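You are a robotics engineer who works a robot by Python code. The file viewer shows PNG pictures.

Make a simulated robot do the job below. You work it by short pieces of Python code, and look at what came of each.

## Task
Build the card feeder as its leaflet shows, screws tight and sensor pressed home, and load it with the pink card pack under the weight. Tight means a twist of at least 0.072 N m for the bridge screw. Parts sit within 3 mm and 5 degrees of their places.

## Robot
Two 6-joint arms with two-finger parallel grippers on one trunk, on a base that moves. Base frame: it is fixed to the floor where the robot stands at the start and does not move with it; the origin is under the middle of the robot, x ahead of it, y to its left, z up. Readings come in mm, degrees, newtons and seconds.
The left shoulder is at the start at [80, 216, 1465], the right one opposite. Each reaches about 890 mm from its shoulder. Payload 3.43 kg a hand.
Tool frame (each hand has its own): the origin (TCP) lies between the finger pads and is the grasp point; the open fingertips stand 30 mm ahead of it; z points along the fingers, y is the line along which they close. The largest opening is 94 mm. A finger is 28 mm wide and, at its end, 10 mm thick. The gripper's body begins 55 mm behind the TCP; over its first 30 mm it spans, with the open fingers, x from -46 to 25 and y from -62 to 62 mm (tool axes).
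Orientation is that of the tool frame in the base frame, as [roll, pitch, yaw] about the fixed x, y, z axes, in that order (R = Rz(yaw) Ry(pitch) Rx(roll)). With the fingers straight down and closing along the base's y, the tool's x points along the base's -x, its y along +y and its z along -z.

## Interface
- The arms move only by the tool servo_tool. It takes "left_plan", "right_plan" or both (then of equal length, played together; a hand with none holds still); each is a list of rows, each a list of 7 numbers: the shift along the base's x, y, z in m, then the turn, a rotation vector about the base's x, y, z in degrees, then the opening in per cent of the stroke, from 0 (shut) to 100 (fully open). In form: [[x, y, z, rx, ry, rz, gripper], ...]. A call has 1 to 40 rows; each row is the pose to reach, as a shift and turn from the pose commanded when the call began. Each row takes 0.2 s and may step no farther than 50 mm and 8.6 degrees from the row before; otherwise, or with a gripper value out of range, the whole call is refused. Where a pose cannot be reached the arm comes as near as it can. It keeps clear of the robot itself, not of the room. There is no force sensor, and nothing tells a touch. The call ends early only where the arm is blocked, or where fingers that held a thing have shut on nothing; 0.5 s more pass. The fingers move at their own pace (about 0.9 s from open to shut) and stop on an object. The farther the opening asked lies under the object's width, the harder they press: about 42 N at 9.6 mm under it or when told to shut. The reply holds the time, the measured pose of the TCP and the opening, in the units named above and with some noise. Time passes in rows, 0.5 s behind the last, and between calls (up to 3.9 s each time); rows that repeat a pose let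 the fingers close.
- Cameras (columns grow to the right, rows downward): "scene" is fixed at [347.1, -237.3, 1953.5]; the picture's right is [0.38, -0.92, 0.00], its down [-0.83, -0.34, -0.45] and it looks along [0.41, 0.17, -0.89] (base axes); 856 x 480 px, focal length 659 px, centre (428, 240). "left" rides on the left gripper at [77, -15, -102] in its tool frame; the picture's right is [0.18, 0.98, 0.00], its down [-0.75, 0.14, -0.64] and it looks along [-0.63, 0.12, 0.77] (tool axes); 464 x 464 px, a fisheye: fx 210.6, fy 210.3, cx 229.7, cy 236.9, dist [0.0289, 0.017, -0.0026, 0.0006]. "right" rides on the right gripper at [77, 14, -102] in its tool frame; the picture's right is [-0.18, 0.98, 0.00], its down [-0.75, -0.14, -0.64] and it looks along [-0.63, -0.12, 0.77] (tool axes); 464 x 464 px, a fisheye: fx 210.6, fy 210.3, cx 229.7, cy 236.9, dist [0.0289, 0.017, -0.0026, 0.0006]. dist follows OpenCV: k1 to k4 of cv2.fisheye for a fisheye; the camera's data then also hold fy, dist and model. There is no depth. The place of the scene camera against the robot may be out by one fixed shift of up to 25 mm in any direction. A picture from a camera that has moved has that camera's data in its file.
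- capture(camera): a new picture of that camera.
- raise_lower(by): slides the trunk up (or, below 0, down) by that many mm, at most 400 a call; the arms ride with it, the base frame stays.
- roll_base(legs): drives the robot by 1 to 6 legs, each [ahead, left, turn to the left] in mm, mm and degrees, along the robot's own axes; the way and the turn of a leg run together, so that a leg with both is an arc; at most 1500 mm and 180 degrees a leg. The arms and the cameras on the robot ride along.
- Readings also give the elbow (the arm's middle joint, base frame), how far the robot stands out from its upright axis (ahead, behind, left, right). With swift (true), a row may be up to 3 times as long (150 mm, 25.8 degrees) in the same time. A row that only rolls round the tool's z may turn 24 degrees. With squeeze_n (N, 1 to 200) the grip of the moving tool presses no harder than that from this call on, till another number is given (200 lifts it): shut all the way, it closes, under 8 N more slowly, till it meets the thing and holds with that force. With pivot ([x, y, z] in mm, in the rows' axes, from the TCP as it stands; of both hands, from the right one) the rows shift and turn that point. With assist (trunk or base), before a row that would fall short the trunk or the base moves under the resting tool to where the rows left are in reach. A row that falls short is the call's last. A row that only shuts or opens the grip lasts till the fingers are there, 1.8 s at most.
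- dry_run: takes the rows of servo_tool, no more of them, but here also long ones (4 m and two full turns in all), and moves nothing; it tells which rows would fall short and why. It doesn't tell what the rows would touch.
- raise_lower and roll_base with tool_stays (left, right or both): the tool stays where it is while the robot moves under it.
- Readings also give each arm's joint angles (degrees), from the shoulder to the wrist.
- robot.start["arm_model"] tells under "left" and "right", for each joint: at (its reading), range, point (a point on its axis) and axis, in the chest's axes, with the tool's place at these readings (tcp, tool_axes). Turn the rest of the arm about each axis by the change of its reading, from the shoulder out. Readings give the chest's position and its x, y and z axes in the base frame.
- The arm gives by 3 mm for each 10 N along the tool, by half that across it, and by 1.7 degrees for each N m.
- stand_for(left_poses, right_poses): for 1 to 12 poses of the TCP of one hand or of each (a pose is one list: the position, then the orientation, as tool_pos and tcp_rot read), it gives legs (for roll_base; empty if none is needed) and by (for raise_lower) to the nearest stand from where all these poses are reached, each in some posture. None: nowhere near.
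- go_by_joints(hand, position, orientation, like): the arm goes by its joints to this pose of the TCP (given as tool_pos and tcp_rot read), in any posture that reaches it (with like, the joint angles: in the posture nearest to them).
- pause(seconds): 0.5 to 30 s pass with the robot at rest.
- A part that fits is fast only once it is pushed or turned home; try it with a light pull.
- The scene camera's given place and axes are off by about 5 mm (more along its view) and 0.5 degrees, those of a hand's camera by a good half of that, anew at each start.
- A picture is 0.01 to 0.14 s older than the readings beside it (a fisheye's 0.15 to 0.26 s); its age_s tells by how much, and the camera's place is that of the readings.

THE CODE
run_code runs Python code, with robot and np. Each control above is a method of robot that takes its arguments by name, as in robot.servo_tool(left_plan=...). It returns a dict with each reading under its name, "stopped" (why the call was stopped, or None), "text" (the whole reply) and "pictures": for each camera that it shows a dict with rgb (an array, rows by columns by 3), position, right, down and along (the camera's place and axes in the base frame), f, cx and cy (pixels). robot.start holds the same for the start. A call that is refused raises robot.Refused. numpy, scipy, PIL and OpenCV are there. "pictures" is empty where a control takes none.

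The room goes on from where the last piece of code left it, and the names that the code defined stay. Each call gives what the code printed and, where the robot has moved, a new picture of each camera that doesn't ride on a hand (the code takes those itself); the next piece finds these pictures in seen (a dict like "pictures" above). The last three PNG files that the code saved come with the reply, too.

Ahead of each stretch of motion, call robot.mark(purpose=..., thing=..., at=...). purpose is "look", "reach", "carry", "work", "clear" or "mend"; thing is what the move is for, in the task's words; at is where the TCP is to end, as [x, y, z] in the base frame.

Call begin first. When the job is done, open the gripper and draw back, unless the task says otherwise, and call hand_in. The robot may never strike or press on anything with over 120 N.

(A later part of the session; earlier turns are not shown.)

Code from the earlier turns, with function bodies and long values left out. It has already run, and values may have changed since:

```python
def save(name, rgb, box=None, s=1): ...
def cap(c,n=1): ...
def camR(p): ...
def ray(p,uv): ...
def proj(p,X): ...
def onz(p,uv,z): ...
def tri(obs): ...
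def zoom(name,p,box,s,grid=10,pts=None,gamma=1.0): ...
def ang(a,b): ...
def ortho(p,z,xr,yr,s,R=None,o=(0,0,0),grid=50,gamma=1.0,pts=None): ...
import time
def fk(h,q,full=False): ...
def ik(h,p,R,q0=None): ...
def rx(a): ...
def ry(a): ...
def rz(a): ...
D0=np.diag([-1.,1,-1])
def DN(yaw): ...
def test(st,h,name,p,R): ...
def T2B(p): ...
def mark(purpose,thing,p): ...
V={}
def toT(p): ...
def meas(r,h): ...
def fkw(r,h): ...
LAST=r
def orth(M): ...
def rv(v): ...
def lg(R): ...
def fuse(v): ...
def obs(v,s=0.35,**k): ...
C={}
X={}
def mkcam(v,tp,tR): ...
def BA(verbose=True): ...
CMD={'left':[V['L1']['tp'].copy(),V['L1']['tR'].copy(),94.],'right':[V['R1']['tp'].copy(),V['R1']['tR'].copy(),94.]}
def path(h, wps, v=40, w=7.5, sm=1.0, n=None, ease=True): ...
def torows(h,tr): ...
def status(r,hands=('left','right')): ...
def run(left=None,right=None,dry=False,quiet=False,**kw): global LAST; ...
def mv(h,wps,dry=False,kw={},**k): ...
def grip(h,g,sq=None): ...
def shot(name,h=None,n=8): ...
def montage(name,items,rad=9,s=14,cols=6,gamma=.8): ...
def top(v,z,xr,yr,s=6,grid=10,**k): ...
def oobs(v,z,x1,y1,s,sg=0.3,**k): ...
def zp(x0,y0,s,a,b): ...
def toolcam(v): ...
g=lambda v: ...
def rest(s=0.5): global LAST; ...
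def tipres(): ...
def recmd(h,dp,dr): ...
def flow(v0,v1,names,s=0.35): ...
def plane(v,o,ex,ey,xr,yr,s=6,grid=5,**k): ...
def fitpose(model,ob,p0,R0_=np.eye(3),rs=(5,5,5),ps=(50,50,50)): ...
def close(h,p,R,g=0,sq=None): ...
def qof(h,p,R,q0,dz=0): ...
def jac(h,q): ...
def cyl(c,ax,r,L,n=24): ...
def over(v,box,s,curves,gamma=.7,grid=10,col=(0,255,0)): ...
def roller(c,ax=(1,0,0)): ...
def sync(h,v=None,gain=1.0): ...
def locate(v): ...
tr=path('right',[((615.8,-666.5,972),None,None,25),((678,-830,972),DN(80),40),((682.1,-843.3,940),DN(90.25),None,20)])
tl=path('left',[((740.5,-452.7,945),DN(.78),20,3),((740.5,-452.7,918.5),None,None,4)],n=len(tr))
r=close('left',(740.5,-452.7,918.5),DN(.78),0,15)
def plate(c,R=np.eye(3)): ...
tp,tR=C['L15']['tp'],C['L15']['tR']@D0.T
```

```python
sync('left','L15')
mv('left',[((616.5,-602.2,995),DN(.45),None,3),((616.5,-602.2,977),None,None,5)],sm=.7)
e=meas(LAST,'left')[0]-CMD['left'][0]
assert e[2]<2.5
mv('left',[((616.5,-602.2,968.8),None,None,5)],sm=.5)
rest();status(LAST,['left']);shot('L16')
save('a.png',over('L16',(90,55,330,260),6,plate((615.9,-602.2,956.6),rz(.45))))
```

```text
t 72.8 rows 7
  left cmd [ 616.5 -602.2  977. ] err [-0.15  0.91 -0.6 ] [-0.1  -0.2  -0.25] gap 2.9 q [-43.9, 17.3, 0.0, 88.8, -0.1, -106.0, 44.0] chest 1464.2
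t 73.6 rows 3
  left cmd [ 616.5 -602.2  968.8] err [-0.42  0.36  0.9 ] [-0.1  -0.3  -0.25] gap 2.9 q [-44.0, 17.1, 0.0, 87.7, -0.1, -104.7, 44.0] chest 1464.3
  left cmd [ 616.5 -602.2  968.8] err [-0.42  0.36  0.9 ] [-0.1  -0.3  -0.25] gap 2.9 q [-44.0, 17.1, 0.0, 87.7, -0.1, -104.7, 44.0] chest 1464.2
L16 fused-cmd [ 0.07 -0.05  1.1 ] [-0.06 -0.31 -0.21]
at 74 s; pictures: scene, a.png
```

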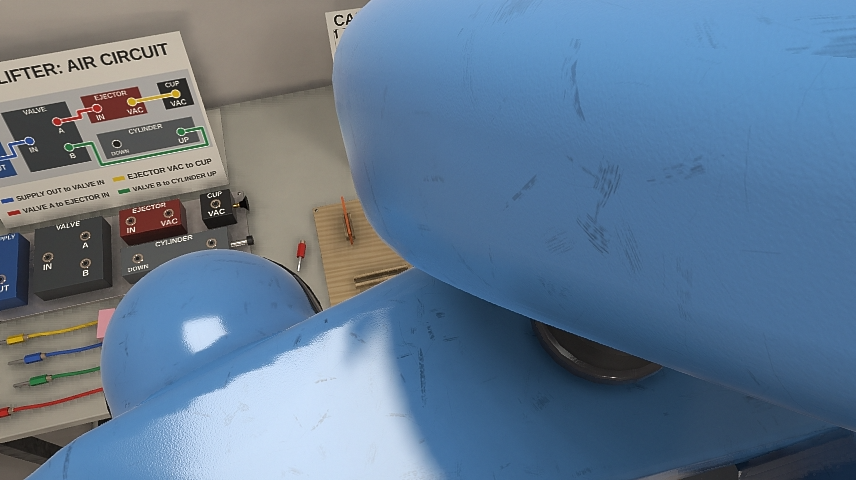

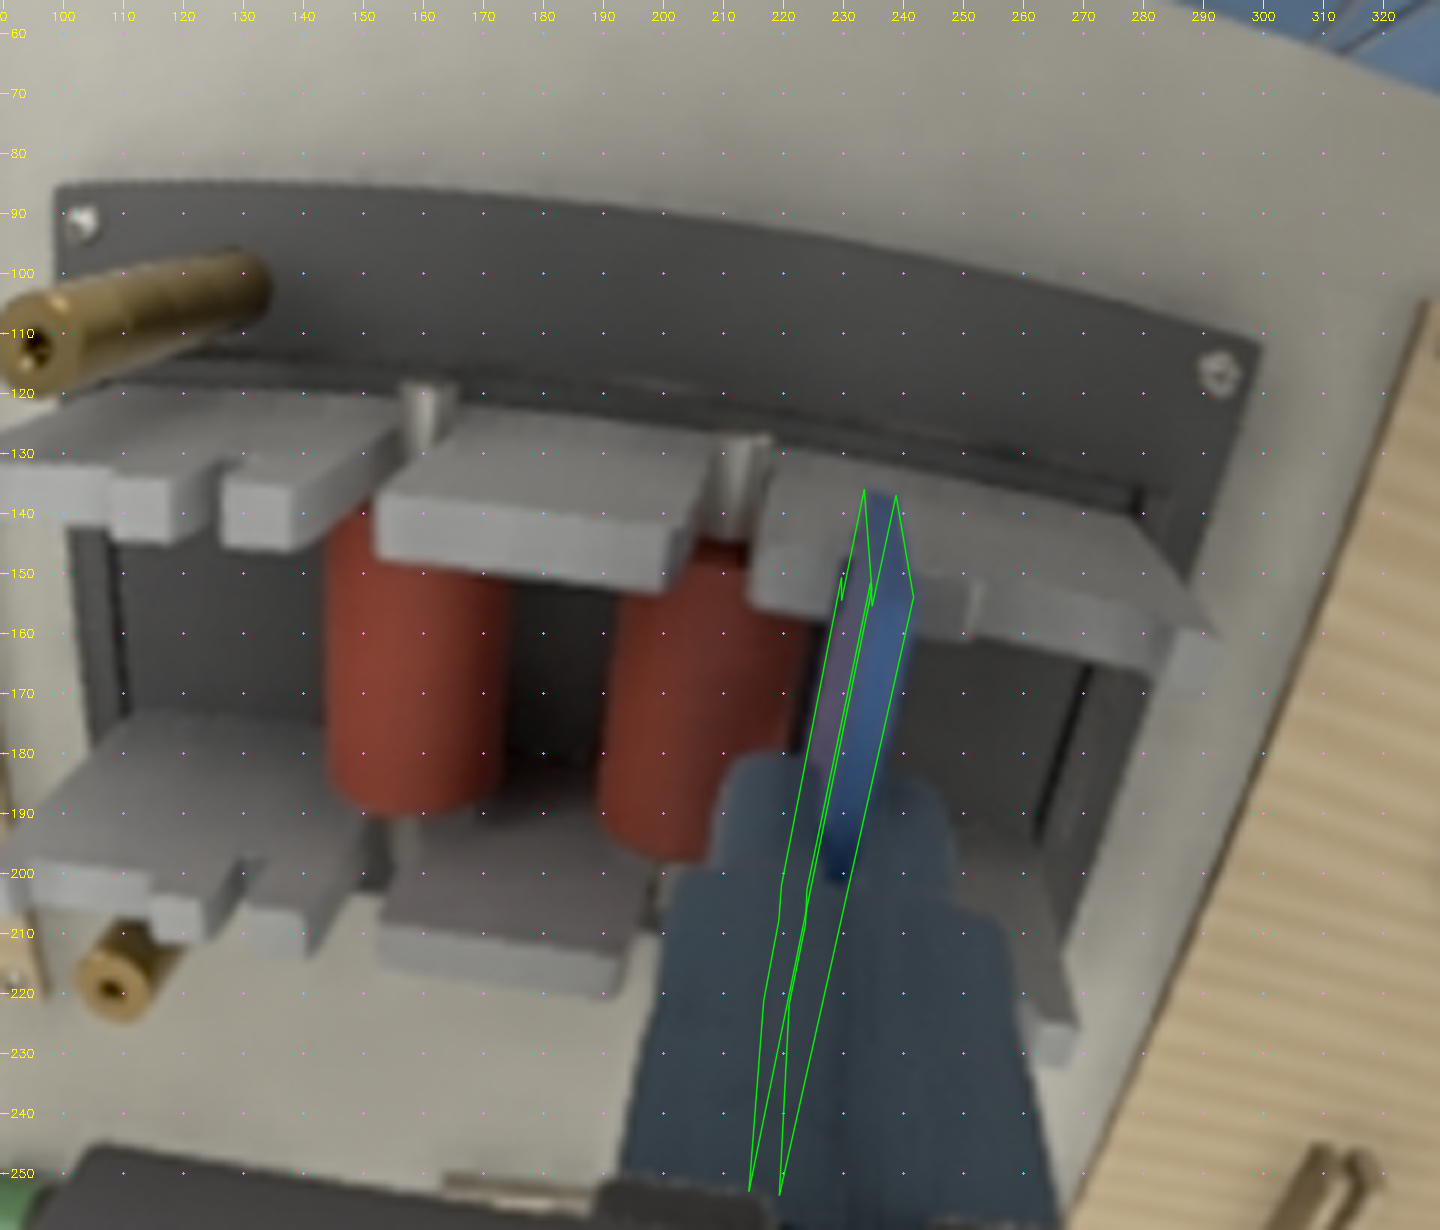

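```python
mark('clear','blue plate',(616.5,-602.2,998))
grip('left',20)
mark('reach','orange plate',(740.05,-372.85,918.5))
mv('left',[((616.5,-602.2,1000),None,None,16),((733,-388,985),DN(.45),None),((739.7,-372.85,965),None,None,20),((739.7,-372.85,940),None,None,12)])
sync('left',gain=.9)
mv('left',[((739.7,-372.85,918.5),DN(.45),None)],v=10,sm=.7)
sync('left',gain=.5)
r=close('left',(739.7,-372.85,918.5),DN(.45),0,15)
assert 2<r['left_finger_gap']<5.5
mark('carry','orange plate',(616.4,-684.1,968.7))
mv('left',[((739.7,-372.85,945),None,None,14),((738,-400,985),None,None),((722,-625,1002),DN(.42),None),((690,-678,1004),None,None),((628,-684.1,1004),None,None),((616.4,-684.1,1003),None,None,12),((616.4,-684.1,997),None,None,6)])
rest();status(LAST,['left']);shot('L17')
tp,tR=C['L17']['tp'],C['L17']['tR']@D0.T
save('a.png',over('L17',(140,55,380,260),6,plate(tp+tR@[0,0,-12],tR)+plate((615.9,-602.2,956.6),rz(.45))))
montage('b.png',[('L17',n) for n in ('b1','b2','pN','pF','t2','u1')])
```

```text
t 75.2 rows 1
  left cmd [ 616.5 -602.2  968.8] err [-0.84  0.3   0.1 ] [-0.    0.4  -0.25] gap 20.3 q [-43.9, 17.3, 0.0, 87.2, 0.1, -104.7, 44.0] chest 1464.2
t 78.5 rows 14
  left cmd [ 739.7  -372.85  940.  ] err [ 0.71  3.7  -0.8 ] [-0.    0.4  -0.25] gap 20.3 q [-10.9, 17.5, 0.0, 81.6, 0.0, -99.4, 11.0] chest 1464.2
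t 79.6 rows 4
  left cmd [ 739.7  -372.85  918.5 ] err [-1.87  0.01 -0.3 ] [-0.1  -0.1  -0.25] gap 20.3 q [-11.3, 17.0, 0.0, 78.5, 0.0, -95.4, 11.4] chest 1464.2
t 81.3 rows 2
  left cmd [ 739.7  -372.85  918.5 ] err [ 0.21 -0.02  0.9 ] [-0.   -0.    0.05] gap 2.8 q [-11.3, 17.4, 0.0, 78.2, -0.1, -95.6, 11.9] chest 1464.2
t 84.8 rows 16
  left cmd [ 616.4 -684.1  997. ] err [-1.19 -4.59  1.5 ] [-0.   -0.    0.08] gap 3.0 q [-50.8, 28.5, 0.0, 75.1, -0.1, -103.8, 51.3] chest 1464.2
  left cmd [ 616.4 -684.1  997. ] err [-0.91 -4.55  1.5 ] [0.1  0.   0.08] gap 3.0 q [-50.8, 28.6, 0.0, 75.1, -0.1, -103.8, 51.3] chest 1464.2
L17 fused-cmd [-0.56 -4.45  1.61] [ 0.15 -0.05  0.17]
at 85 s; pictures: scene, a.png, b.png
```

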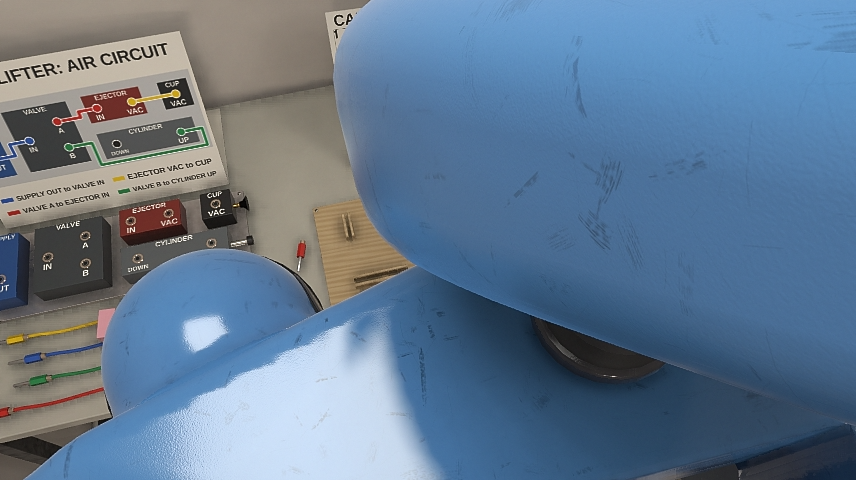

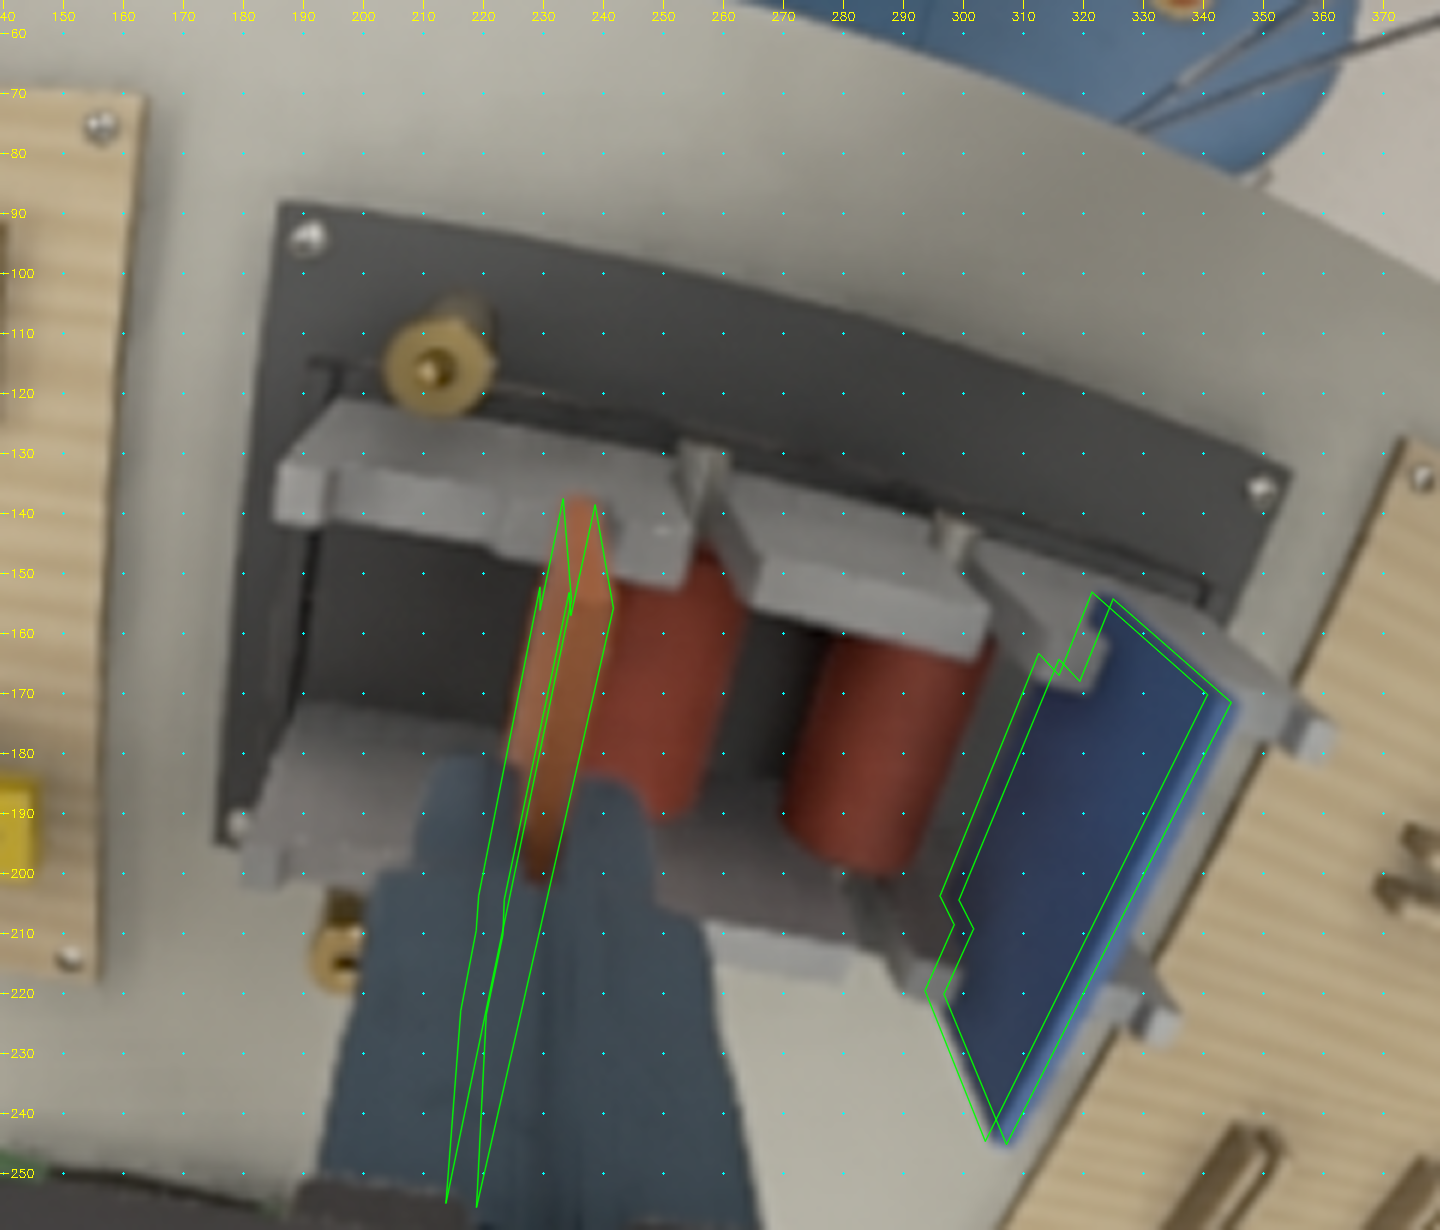

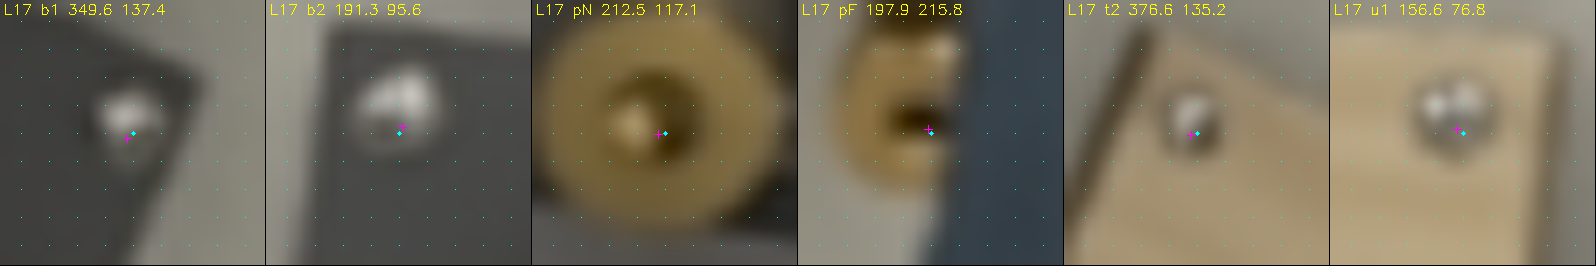

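```python
obs('L17',b1=(349.5,136.6),b2=(190.8,94.4),pN=(212.3,116),pF=(197.5,215),t2=(376.5,134.3),u1=(156.3,75.9))
locate('L17');sync('left','L17')
mv('left',[((616.6,-684.1,996),DN(.45),None,2.5)],sm=.7)
a,B=meas(LAST,'left');a=a+C['L17']['tp']-V['L17']['tp'];print(a)
recmd('left',.6*(a-CMD['left'][0]),(0,0,0))
mv('left',[((616.6,-684.1,993),DN(.45),None,4),((616.6,-684.1,977),None,None,5)],sm=.5)
e=meas(LAST,'left')[0]-CMD['left'][0]
assert e[2]<2.5
mv('left',[((616.6,-684.1,968.8),None,None,5)],sm=.5)
rest();status(LAST,['left']);shot('L18')
save('a.png',over('L18',(140,55,380,260),6,plate((616.4,-684.1,956.6),rz(.45))+plate((615.9,-602.2,956.6),rz(.45))))
montage('b.png',[('R15',n) for n in ('u1','b2','b3','brL','brC','brR','sN','sF','sen')]+[('R15',(142,51))])
```

```text
L17 corr [ 0.88  0.4   0.06  0.04 -0.02  0.  ] tp [ 616.72 -688.15  998.67] -cmd [ 0.32 -4.05  1.67] [ 0.19 -0.08  0.17] rms 0.11 []
t 86.2 rows 4
  left cmd [ 616.6 -684.1  996. ] err [-0.24  0.02 -0.7 ] [-0.   -0.    0.05] gap 3.0 q [-50.6, 27.8, 0.0, 75.8, -0.1, -103.7, 51.1] chest 1464.2
[ 617.24 -683.69  995.36]
t 87.5 rows 5
  left cmd [ 616.6 -684.1  977. ] err [ 0.25  0.53 -2.3 ] [-0.4   0.2   0.05] gap 3.0 q [-50.3, 27.3, 0.0, 73.0, 0.3, -100.1, 50.9] chest 1464.2
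t 88.4 rows 3
  left cmd [ 616.6 -684.1  968.8] err [-0.85  1.21  1.5 ] [-0.4   0.1   0.15] gap 3.0 q [-50.4, 27.1, 0.0, 72.4, 0.2, -99.2, 50.9] chest 1464.3
  left cmd [ 616.6 -684.1  968.8] err [-0.77  1.15  1.4 ] [-0.4   0.1   0.15] gap 3.0 q [-50.4, 27.1, 0.0, 72.4, 0.2, -99.2, 50.9] chest 1464.2
L18 fused-cmd [-0.84  0.79  1.24] [-0.38  0.01  0.13]
at 89 s; pictures: scene, a.png, b.png
```

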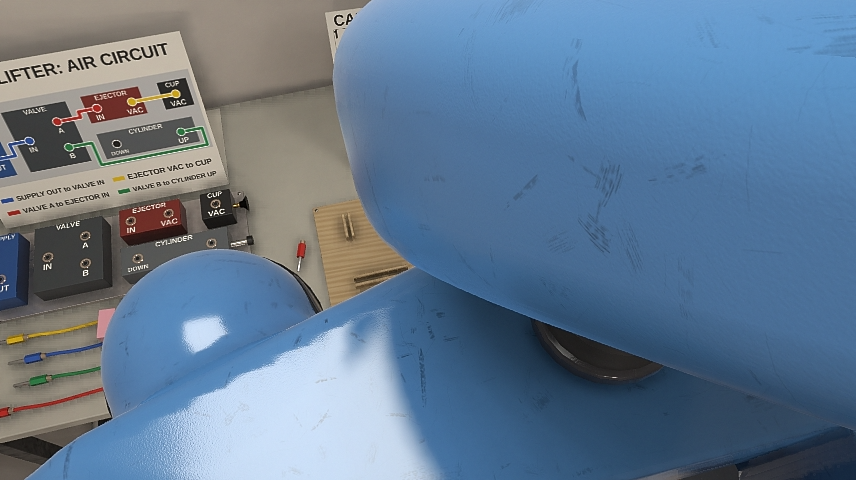

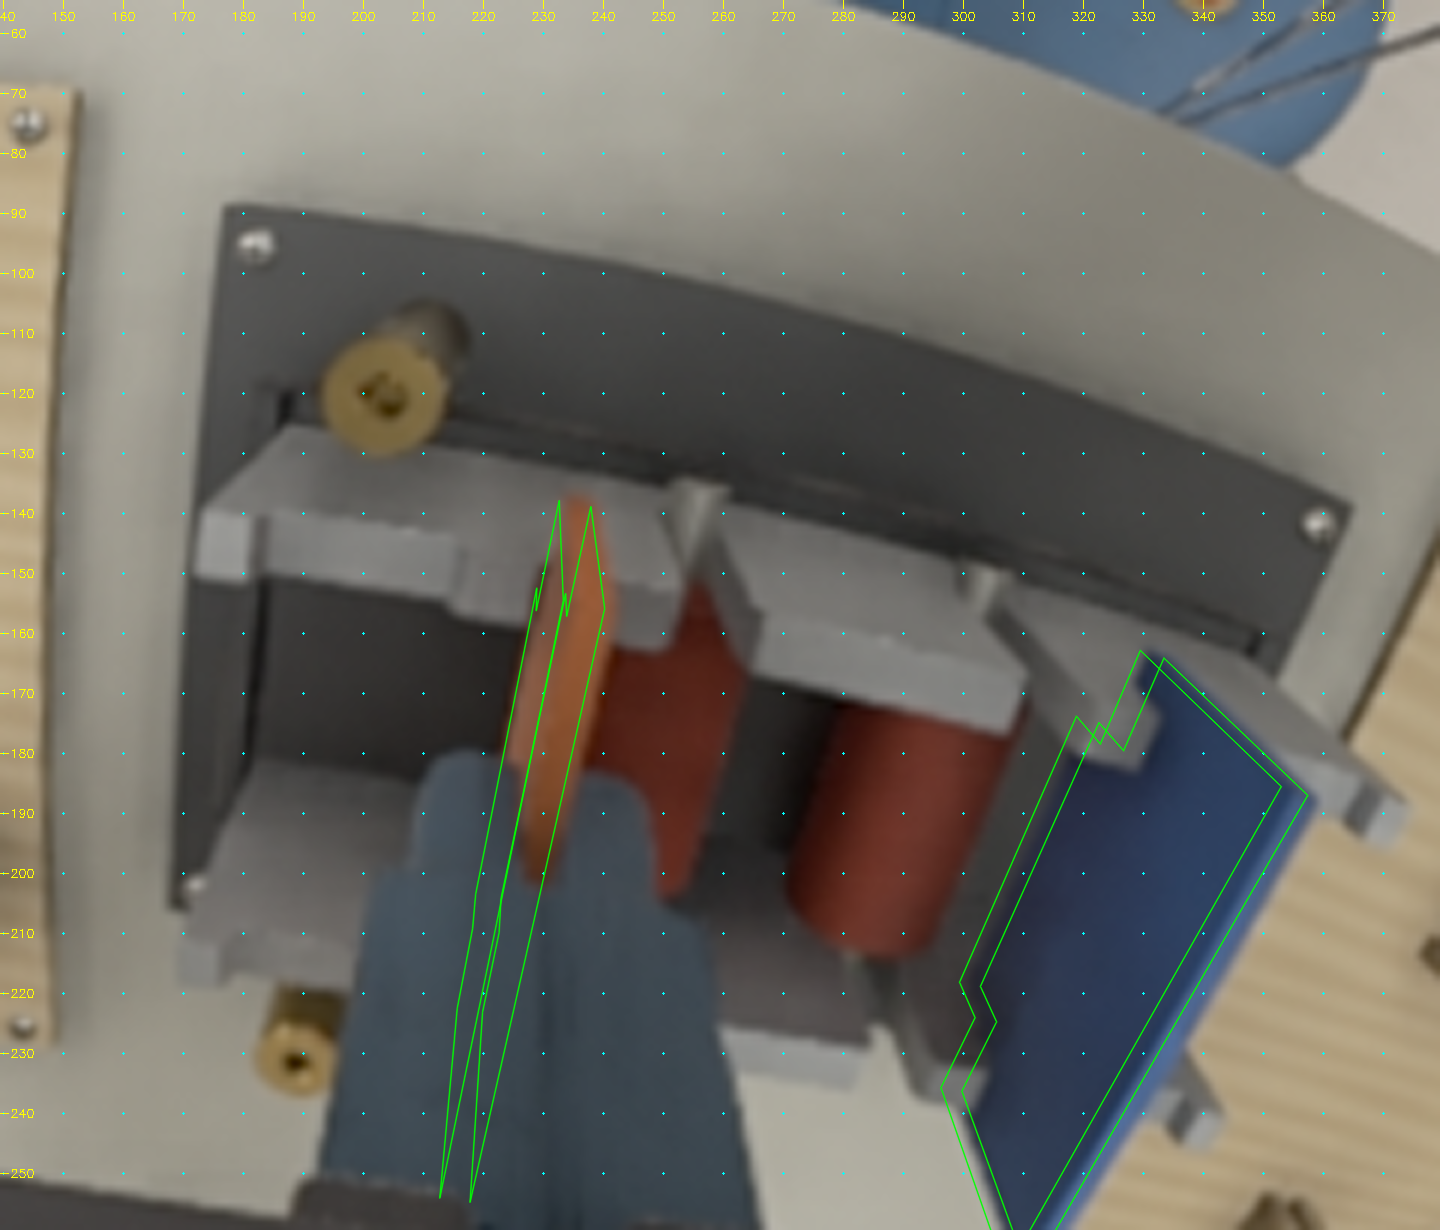

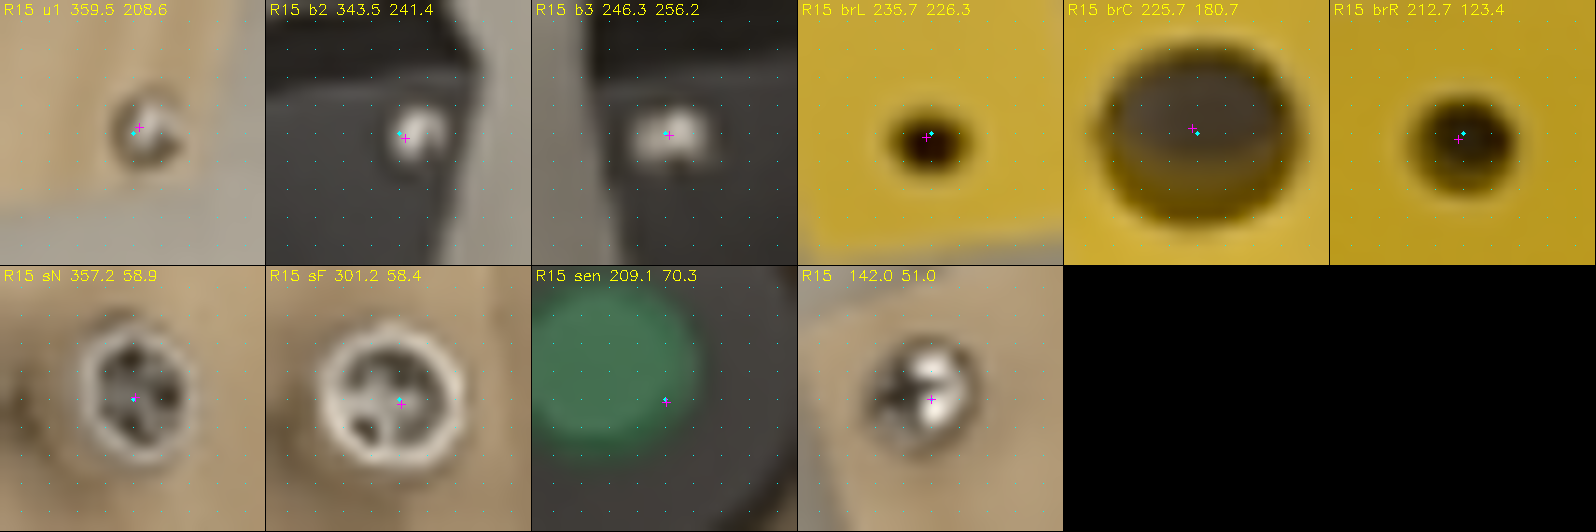

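```python
obs('R15',u1=(360.1,208.8),b2=(344.2,241.4),b3=(246.4,256.2),brL=(235.9,226.8),brC=(226.1,181),brR=(213,123.9),sN=(357.2,58.7),sF=(300.5,57.8),sen=(204.7,67.9),u3=(141.4,50.9))
obs('L17',u4=zp(140,55,6,69,959))
t0=time.time();BA(False);print(time.time()-t0)
print({n:X[n] for n in ('brL','brC','brR','sN','sF','sen','pN','pF','u3')})
shot('R18',n=24)
zoom('a.png',V['R18'],(275,40,375,80),15,gamma=.9,grid=0)
zoom('b.png',V['R18'],(60,120,160,290),8,gamma=.8)
save('c.png',np.vstack([plane(v,(671,0,0),(0,0,1),(0,1,0),(845,910),(-955,-775),7,grid=5,gamma=.7) for v in ('R1','R10','S0')]))
```

```text
HE L [-1.69  3.07 -2.06 -0.22 -0.11 -0.32] [0.29 0.26 0.33 0.07 0.07 0.07] 
HE R [-2.78  2.27  3.24  0.13 -0.27  0.21] [0.32 0.26 0.32 0.08 0.09 0.07] cost 80.8 443
10.971299171447754
{'brL': array([ 681.66, -793.03,  872.55]), 'brC': array([ 681.78, -843.13,  872.55]), 'brR': array([ 682.01, -892.87,  872.57]), 'sN': array([ 567.67, -933.11,  874.77]), 'sF': array([ 612.15, -932.98,  874.69]), 'sen': array([ 676.64, -932.47,  898.62]), 'pN': array([ 566.7 , -709.38,  923.07]), 'pF': array([ 666.08, -708.71,  923.12]), 'u3': array([ 725.29, -965.27,  855.03])}
R18 fused-cmd [-0.96  0.5  -2.16] [ 0.23  0.16 -0.02]
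at 89 s; pictures: a.png, b.png, c.png
```

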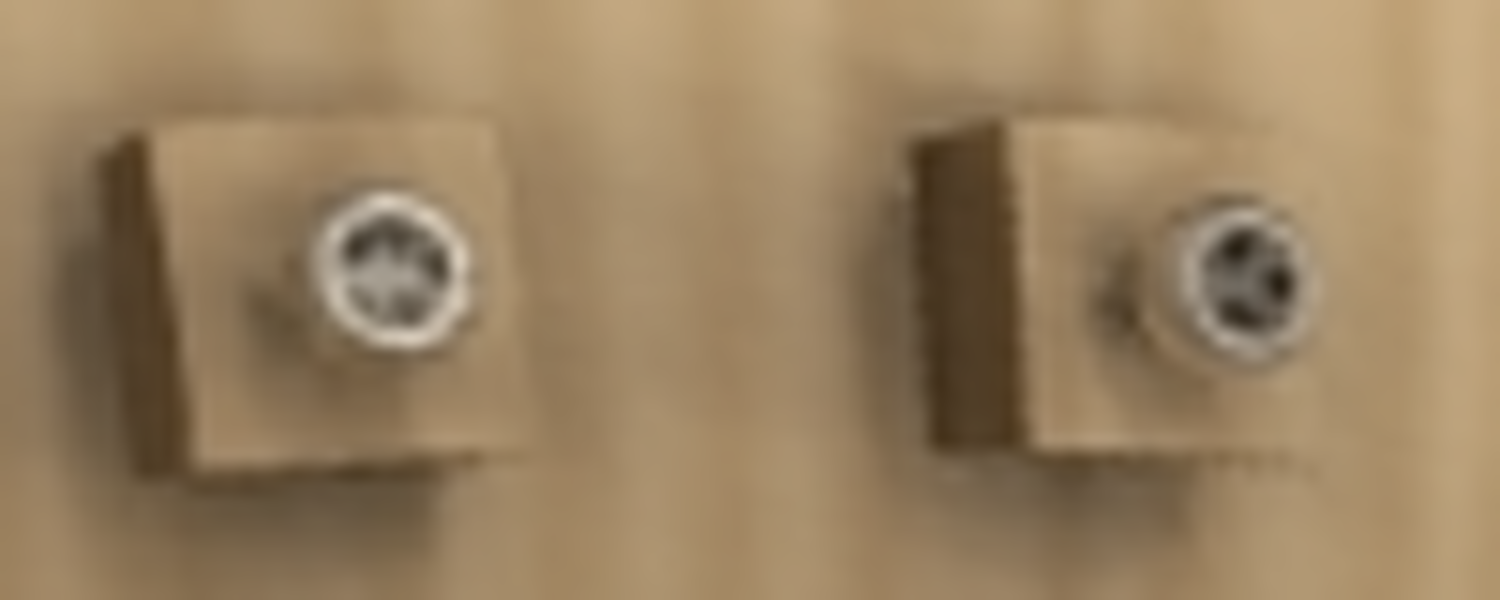

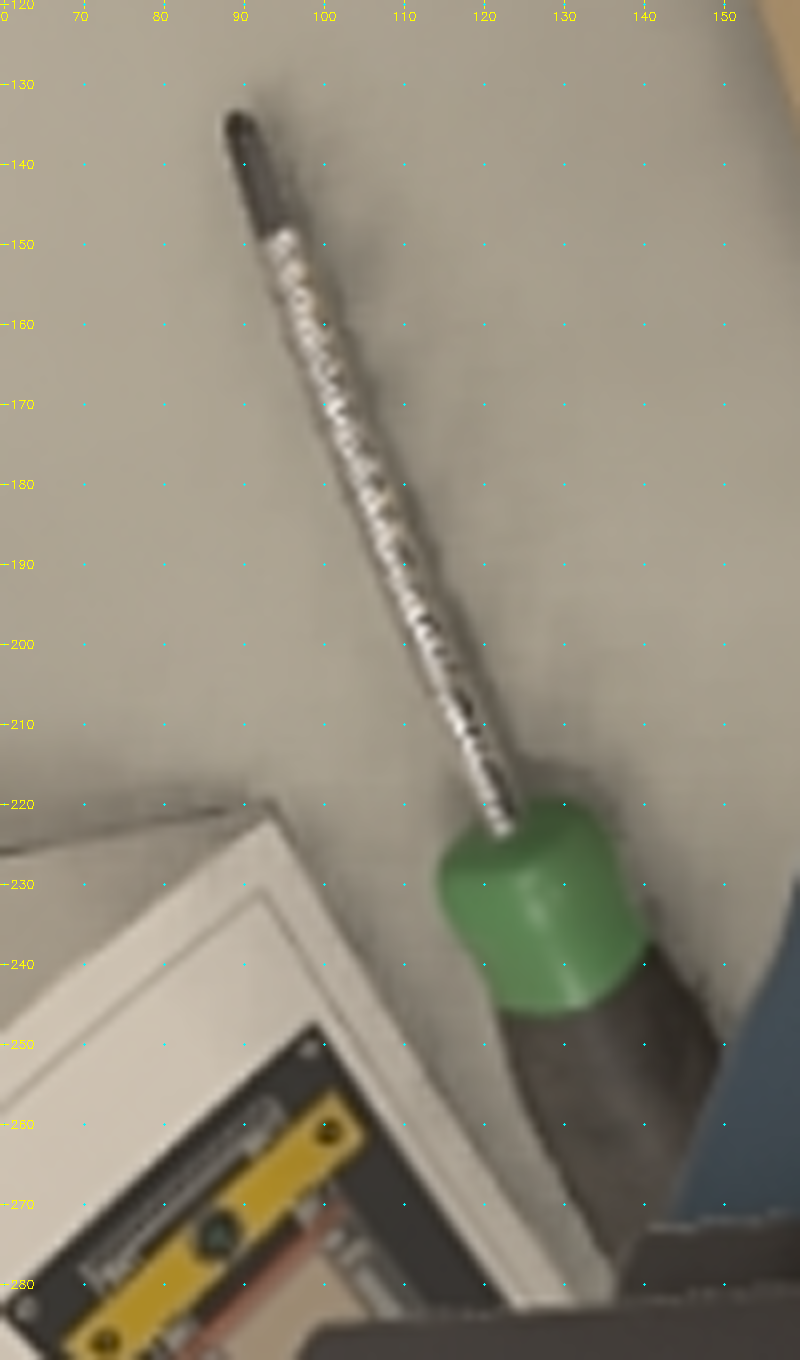

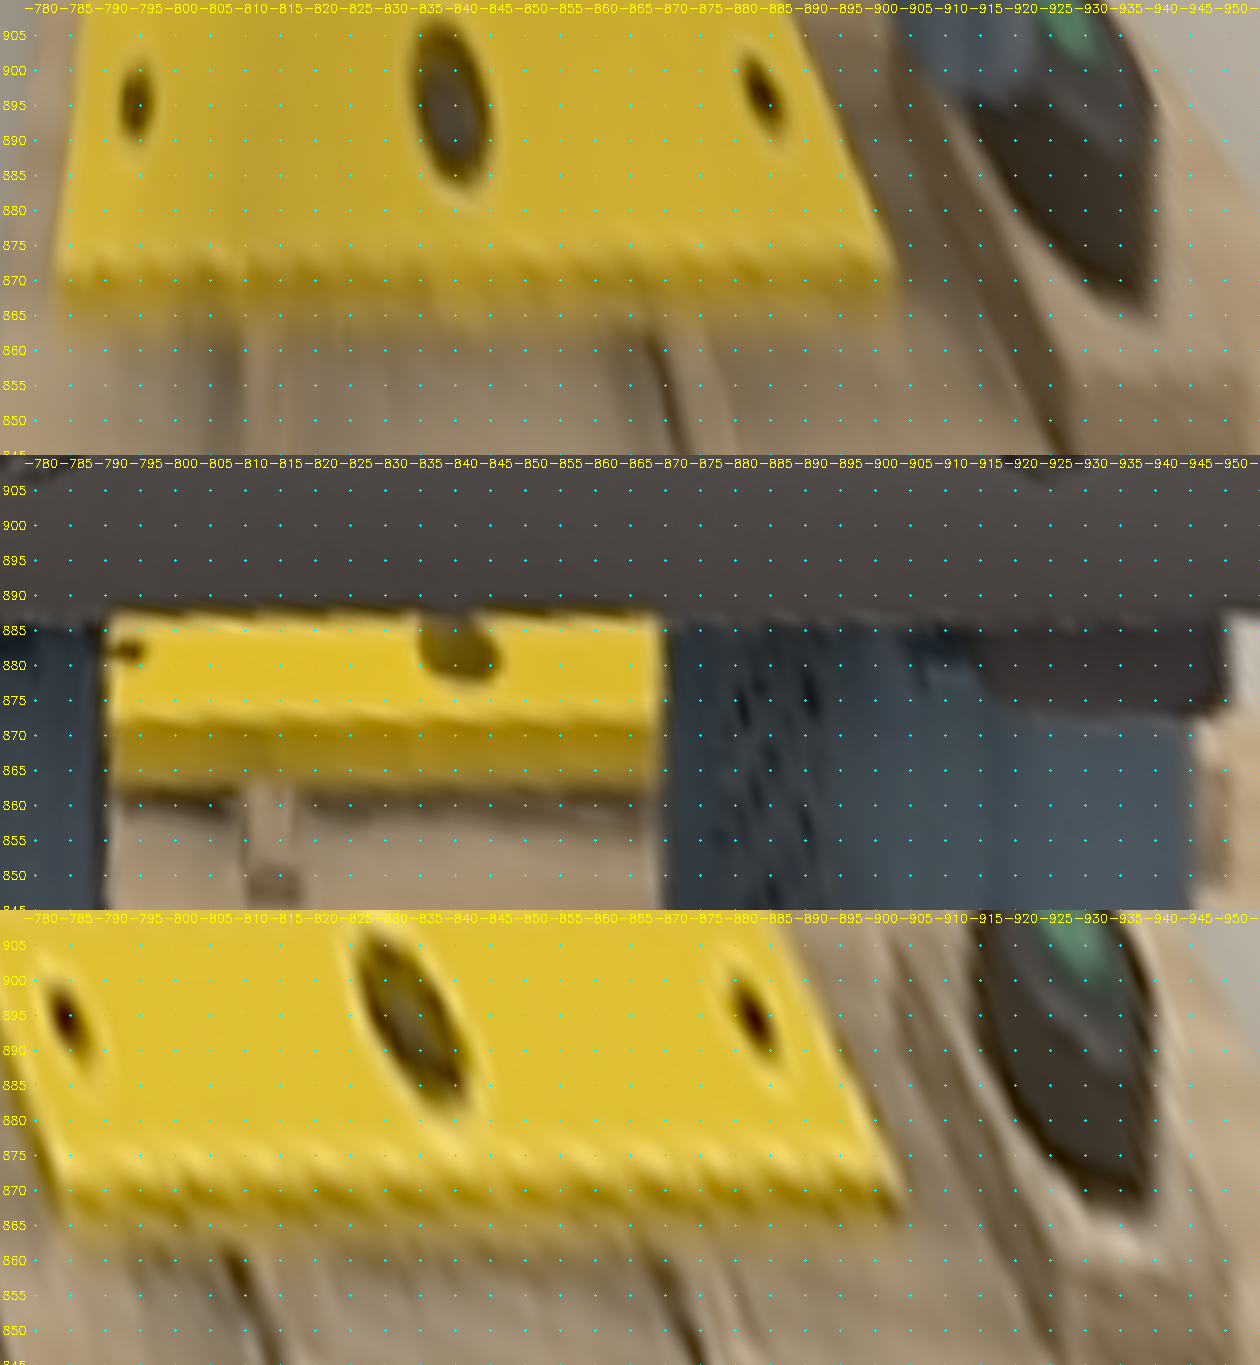

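```python
save('c.png',plane(toolcam('R18'),(25,0,0),(0,0,-1),(0,1,0),(40,200),(-100,100),5,grid=10,gamma=.6))
mark('clear','orange plate',(616,-520,1005))
grip('left',20)
CMD['right'][0]=C['R15']['tp'].copy();CMD['right'][1]=C['R15']['tR'].copy()
tl=path('left',[((616.6,-684.1,1002),None,None,16),((616,-520,1005),DN(0),None)])
tr=path('right',[((681.65,-786.1,935),DN(90.2),38,9),((681.65,-786.1,915),None,None,9)],n=len(tl))
mark('reach','bridge',(681.65,-786.1,894))
run(tl,tr)
sync('right',gain=.9)
mv('right',[((681.6,-786.1,893.5),DN(90.2),None)],v=10,sm=.7)
sync('right',gain=.5)
r=close('right',(681.6,-786.1,893.5),DN(90.2),0,35)
assert 18<r['right_finger_gap']<24
mark('carry','bridge',(673.4,-708.7,954.3))
mv('right',[((681.6,-786.1,925),None,None,14),((681,-780,975),DN(80),None,30),((673.4,-722,978),DN(.4),None,20,7),((673.4,-710.5,976),None,None,8),((673.4,-710.5,968),None,None,6)])
rest();status(LAST);shot('R19');shot('L19')
def box(c,sz,R=np.eye(3)):
    a,b,h=sz;o=np.array([(-1,-1),(1,-1),(1,1),(-1,1),(-1,-1)])*[a/2,b/2]
    return [np.array(c)+np.c_[o,np.full(5,z)]@R.T for z in (0,-h)]
def bridge(c,R=np.eye(3)): return box(c,(120,22,10),R)+sum([cyl(np.array(c)+R@[x,0,0],R[:,2],r,0) for x,r in ((-49.9,2.7),(49.9,2.7),(0,6))],[])
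tp,tR=C['R19']['tp'],C['R19']['tR']@D0.T
save('a.png',over('R19',(130,10,370,250),5.5,bridge(tp+tR@[-57,0,-21],tR)))
montage('b.png',[('R19',n) for n in ('b1','b2','b3','b4','u1','u4','sN','sF','vE','wE')]+[('L19',n) for n in ('b1','b2','pN','t1','t2','t3','t4','b4')])
```

```text
t 89.6 rows 1
  left cmd [ 616.6 -684.1  968.8] err [-0.36  0.36  1.4 ] [-0.3  -0.    0.15] gap 20.1 q [-50.4, 27.1, 0.0, 72.2, 0.2, -99.0, 50.9] chest 1465.2
t 91.8 rows 9
  left cmd [ 616. -520. 1005.] err [-2.58  3.26  0.8 ] [-0.1 -0.2 -0.1] gap 20.1 q [-35.5, 9.7, 0.0, 104.5, 0.0, -114.0, 35.4] chest 1464.1
  right cmd [ 681.65 -786.1   915.  ] err [1.41 1.65 0.5 ] [-0.4  0.3 -0. ] gap 37.8 q [9.8, 7.5, 0.0, 91.0, -0.5, -98.7, -100.0] chest 1464.1
t 93.0 rows 4
  right cmd [ 681.6 -786.1  893.5] err [-0.55 -2.45  0.5 ] [ 0.  -0.2 -0.1] gap 37.8 q [10.6, 7.1, 0.0, 87.7, 0.0, -94.5, -100.7] chest 1464.1
t 94.3 rows 2
  right cmd [ 681.6 -786.1  893.5] err [-0.66  0.11  0.4 ] [-0.1 -0.2 -0.1] gap 20.8 q [10.3, 7.1, 0.0, 87.6, 0.0, -94.5, -100.4] chest 1464.1
t 98.8 rows 21
  right cmd [ 673.4 -710.5  968. ] err [-1.29  0.49 -0.3 ] [ 0.  -0.2  0.1] gap 20.8 q [-0.7, 5.7, 0.0, 102.6, -0.1, -108.1, 0.2] chest 1464.1
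  left cmd [ 616. -520. 1005.] err [-2.42  3.14  0.4 ] [-0.  -0.2 -0. ] gap 20.1 q [-35.5, 9.8, 0.0, 104.4, -0.1, -114.0, 35.4] chest 1464.1
  right cmd [ 673.4 -710.5  968. ] err [-1.37  0.55 -0.2 ] [ 0.  -0.3  0.1] gap 20.8 q [-0.7, 5.7, 0.0, 102.7, -0.1, -108.1, 0.2] chest 1464.1
R19 fused-cmd [-0.75  0.87 -0.73] [-0.06 -0.31  0.1 ]
L19 fused-cmd [-1.89  3.3  -0.24] [-0.01 -0.23  0.1 ]
at 99 s; pictures: scene, c.png, a.png, b.png
```

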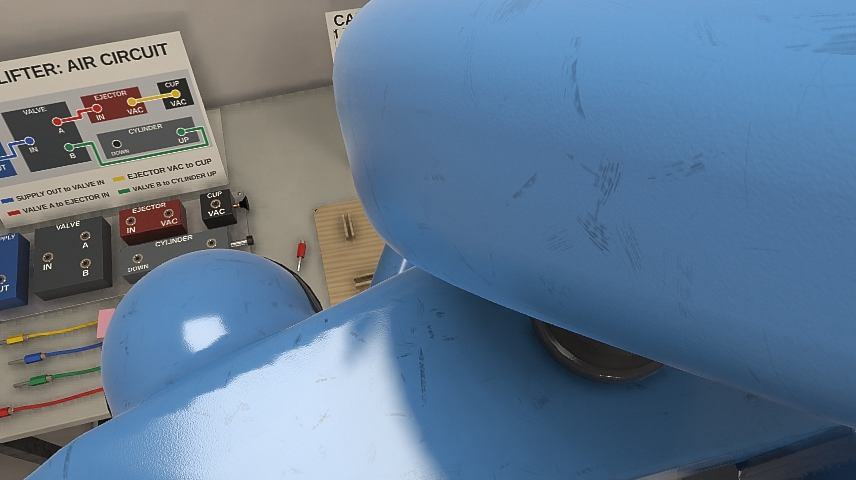

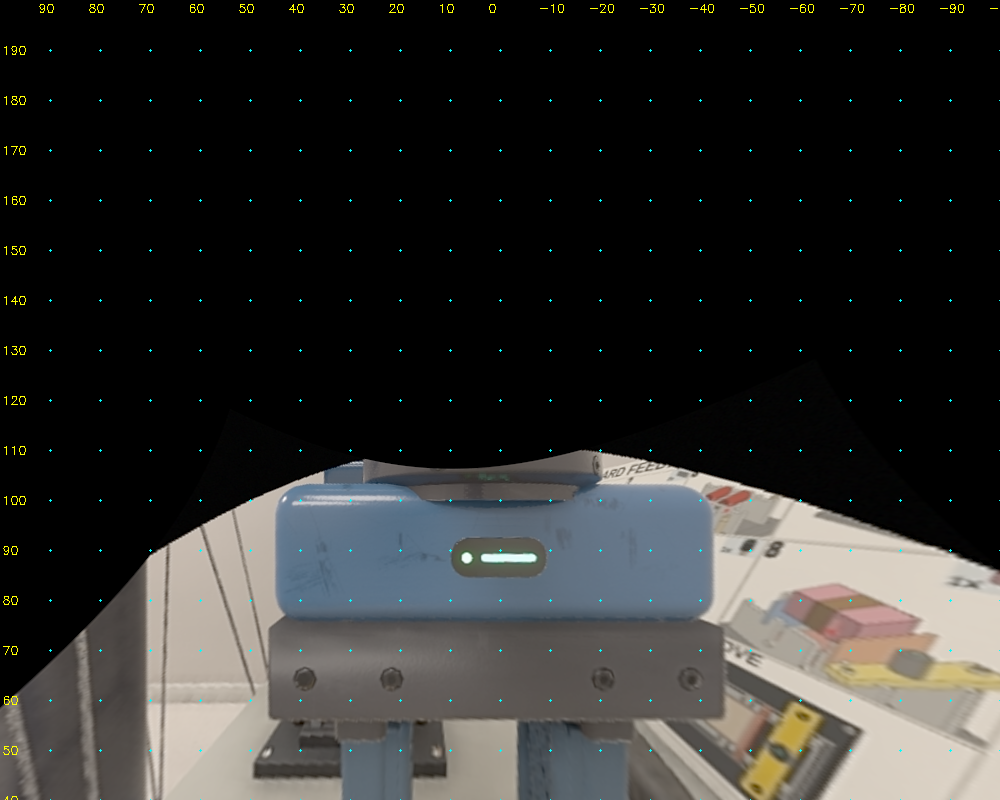

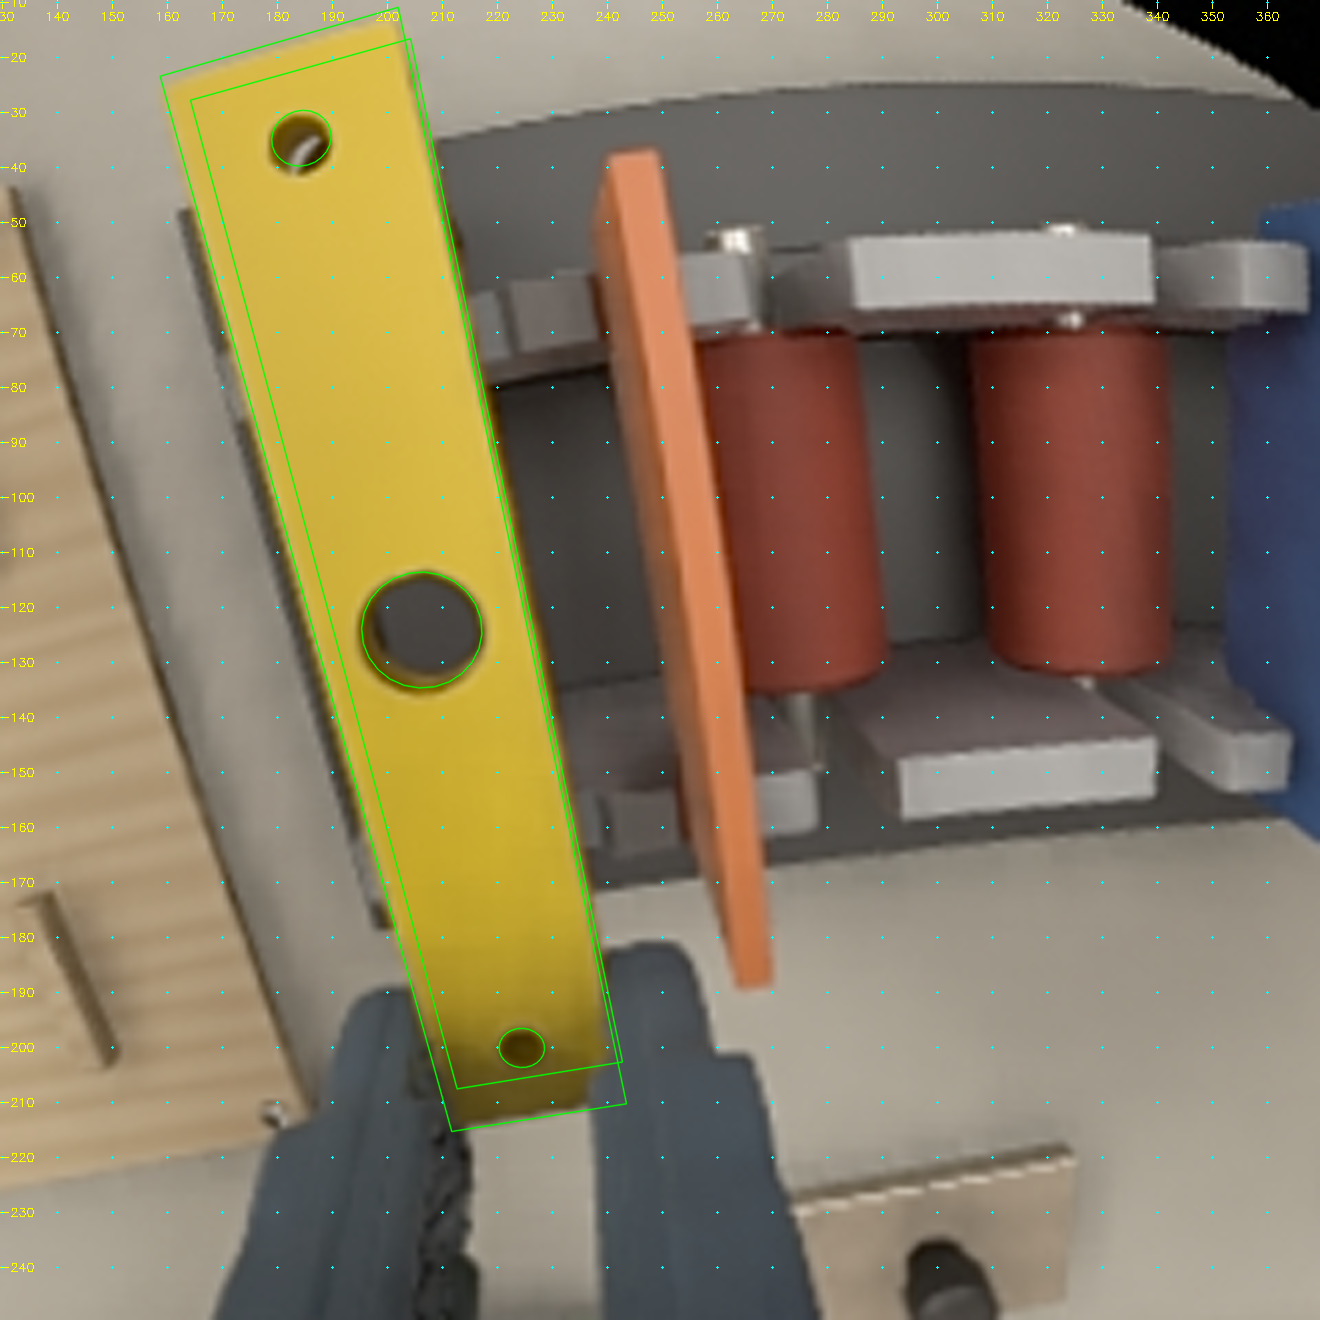

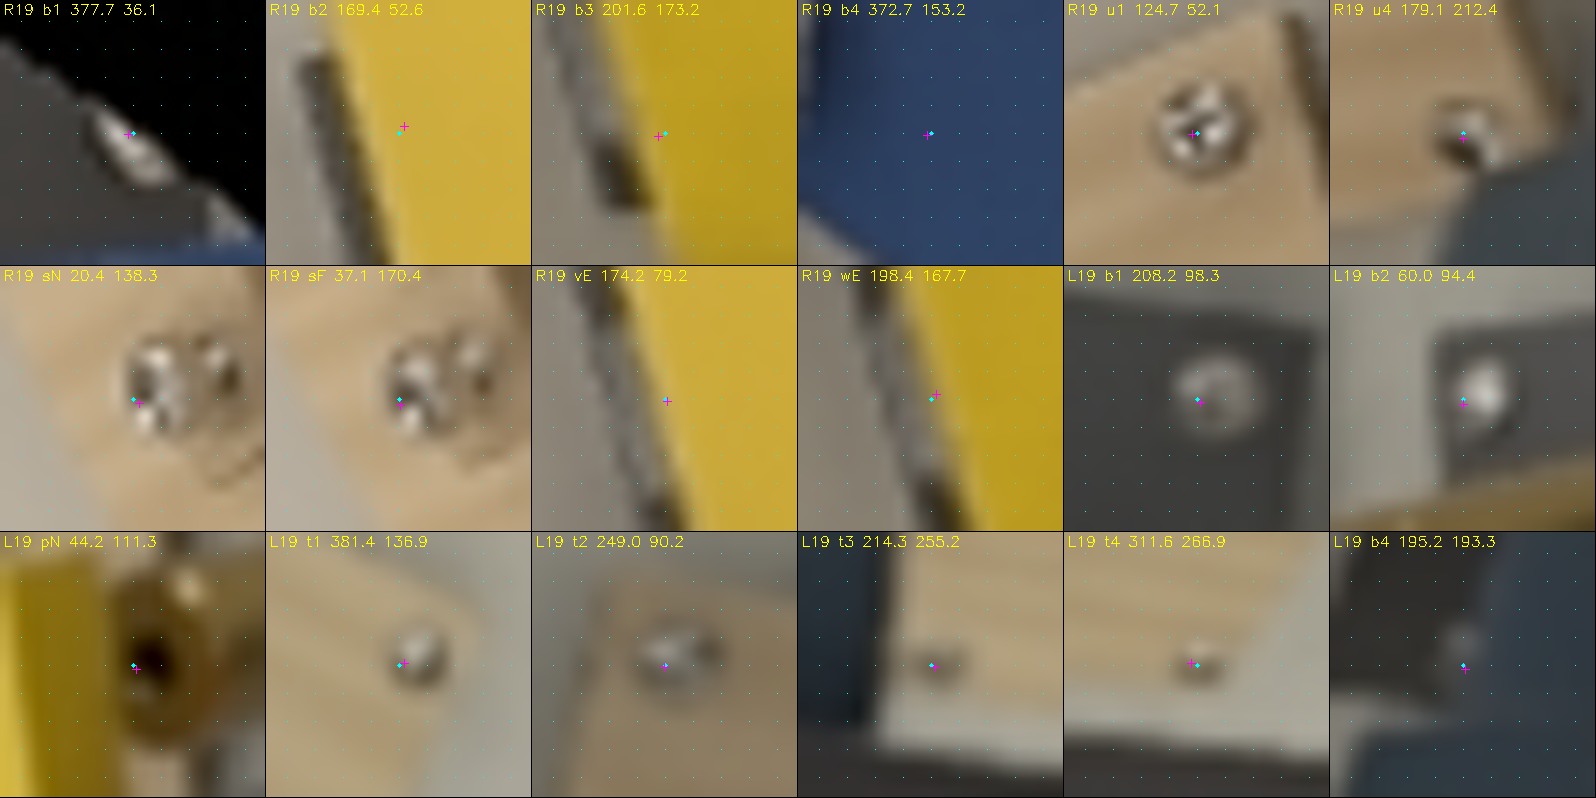

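```python
obs('L19',b1=(209.3,97.8),b2=(61.2,94),pN=(45.4,111),t1=(382.3,136.6),t2=(249.9,89.6),t3=(214.7,255.0),t4=(312.1,266.7))
locate('L19')
X['vM']=(X['vC']+X['vD'])/2+[-.3,0,0];X['wM2']=(X['wC']+X['wD'])/2+[.3,0,0]
obs('R19',u1=(125.3,51.7),u4=(179.5,212.3));obs('R19',.7,vM=zp(130,10,5.5,1002,270),wM2=zp(130,10,5.5,1028,778),b1=(378.3,35.8))
locate('R19')
BM=dict(N=(-49.9,0,0),Cc=(0,0,0),F=(49.9,0,0))
ob=[('R19',n,zp(130,10,5.5,*p)) for n,p in dict(N=(300,144),Cc=(422,633),F=(522,1048)).items()]
bp,bR=fitpose(BM,ob,C['R19']['tp']+[-57,0,-21],rs=(.2,2,2),ps=(5,5,1))
save('a.png',over('L19',(10,70,130,230),8,bridge(bp,bR)))
save('b.png',top('R19',928.3,(570,660),(-740,-595),9,gamma=.7,grid=5))
print((X['pN']+X['pF'])/2)
```

```text
L19 corr [ 0.48 -0.79  0.39 -0.08 -0.02 -0.03] tp [ 614.59 -517.49 1005.14] -cmd [-1.41  2.51  0.14] [-0.09 -0.25  0.08] rms 0.19 []
R19 corr [-0.03 -0.53  0.04 -0.02 -0.02  0.02] tp [ 672.62 -710.15  967.3 ] -cmd [-0.78  0.35 -0.7 ] [-0.08 -0.32  0.12] rms 0.24 []
pose [ 616.1  -710.84  945.45   -0.     -0.24    0.66] sd [0.15 0.11 0.33 0.2  0.58 0.16] res [ 0.  -0.1 -0.1  0.1  0.1  0. ]
[ 616.39 -709.04  923.1 ]
at 99 s; pictures: a.png, b.png
```

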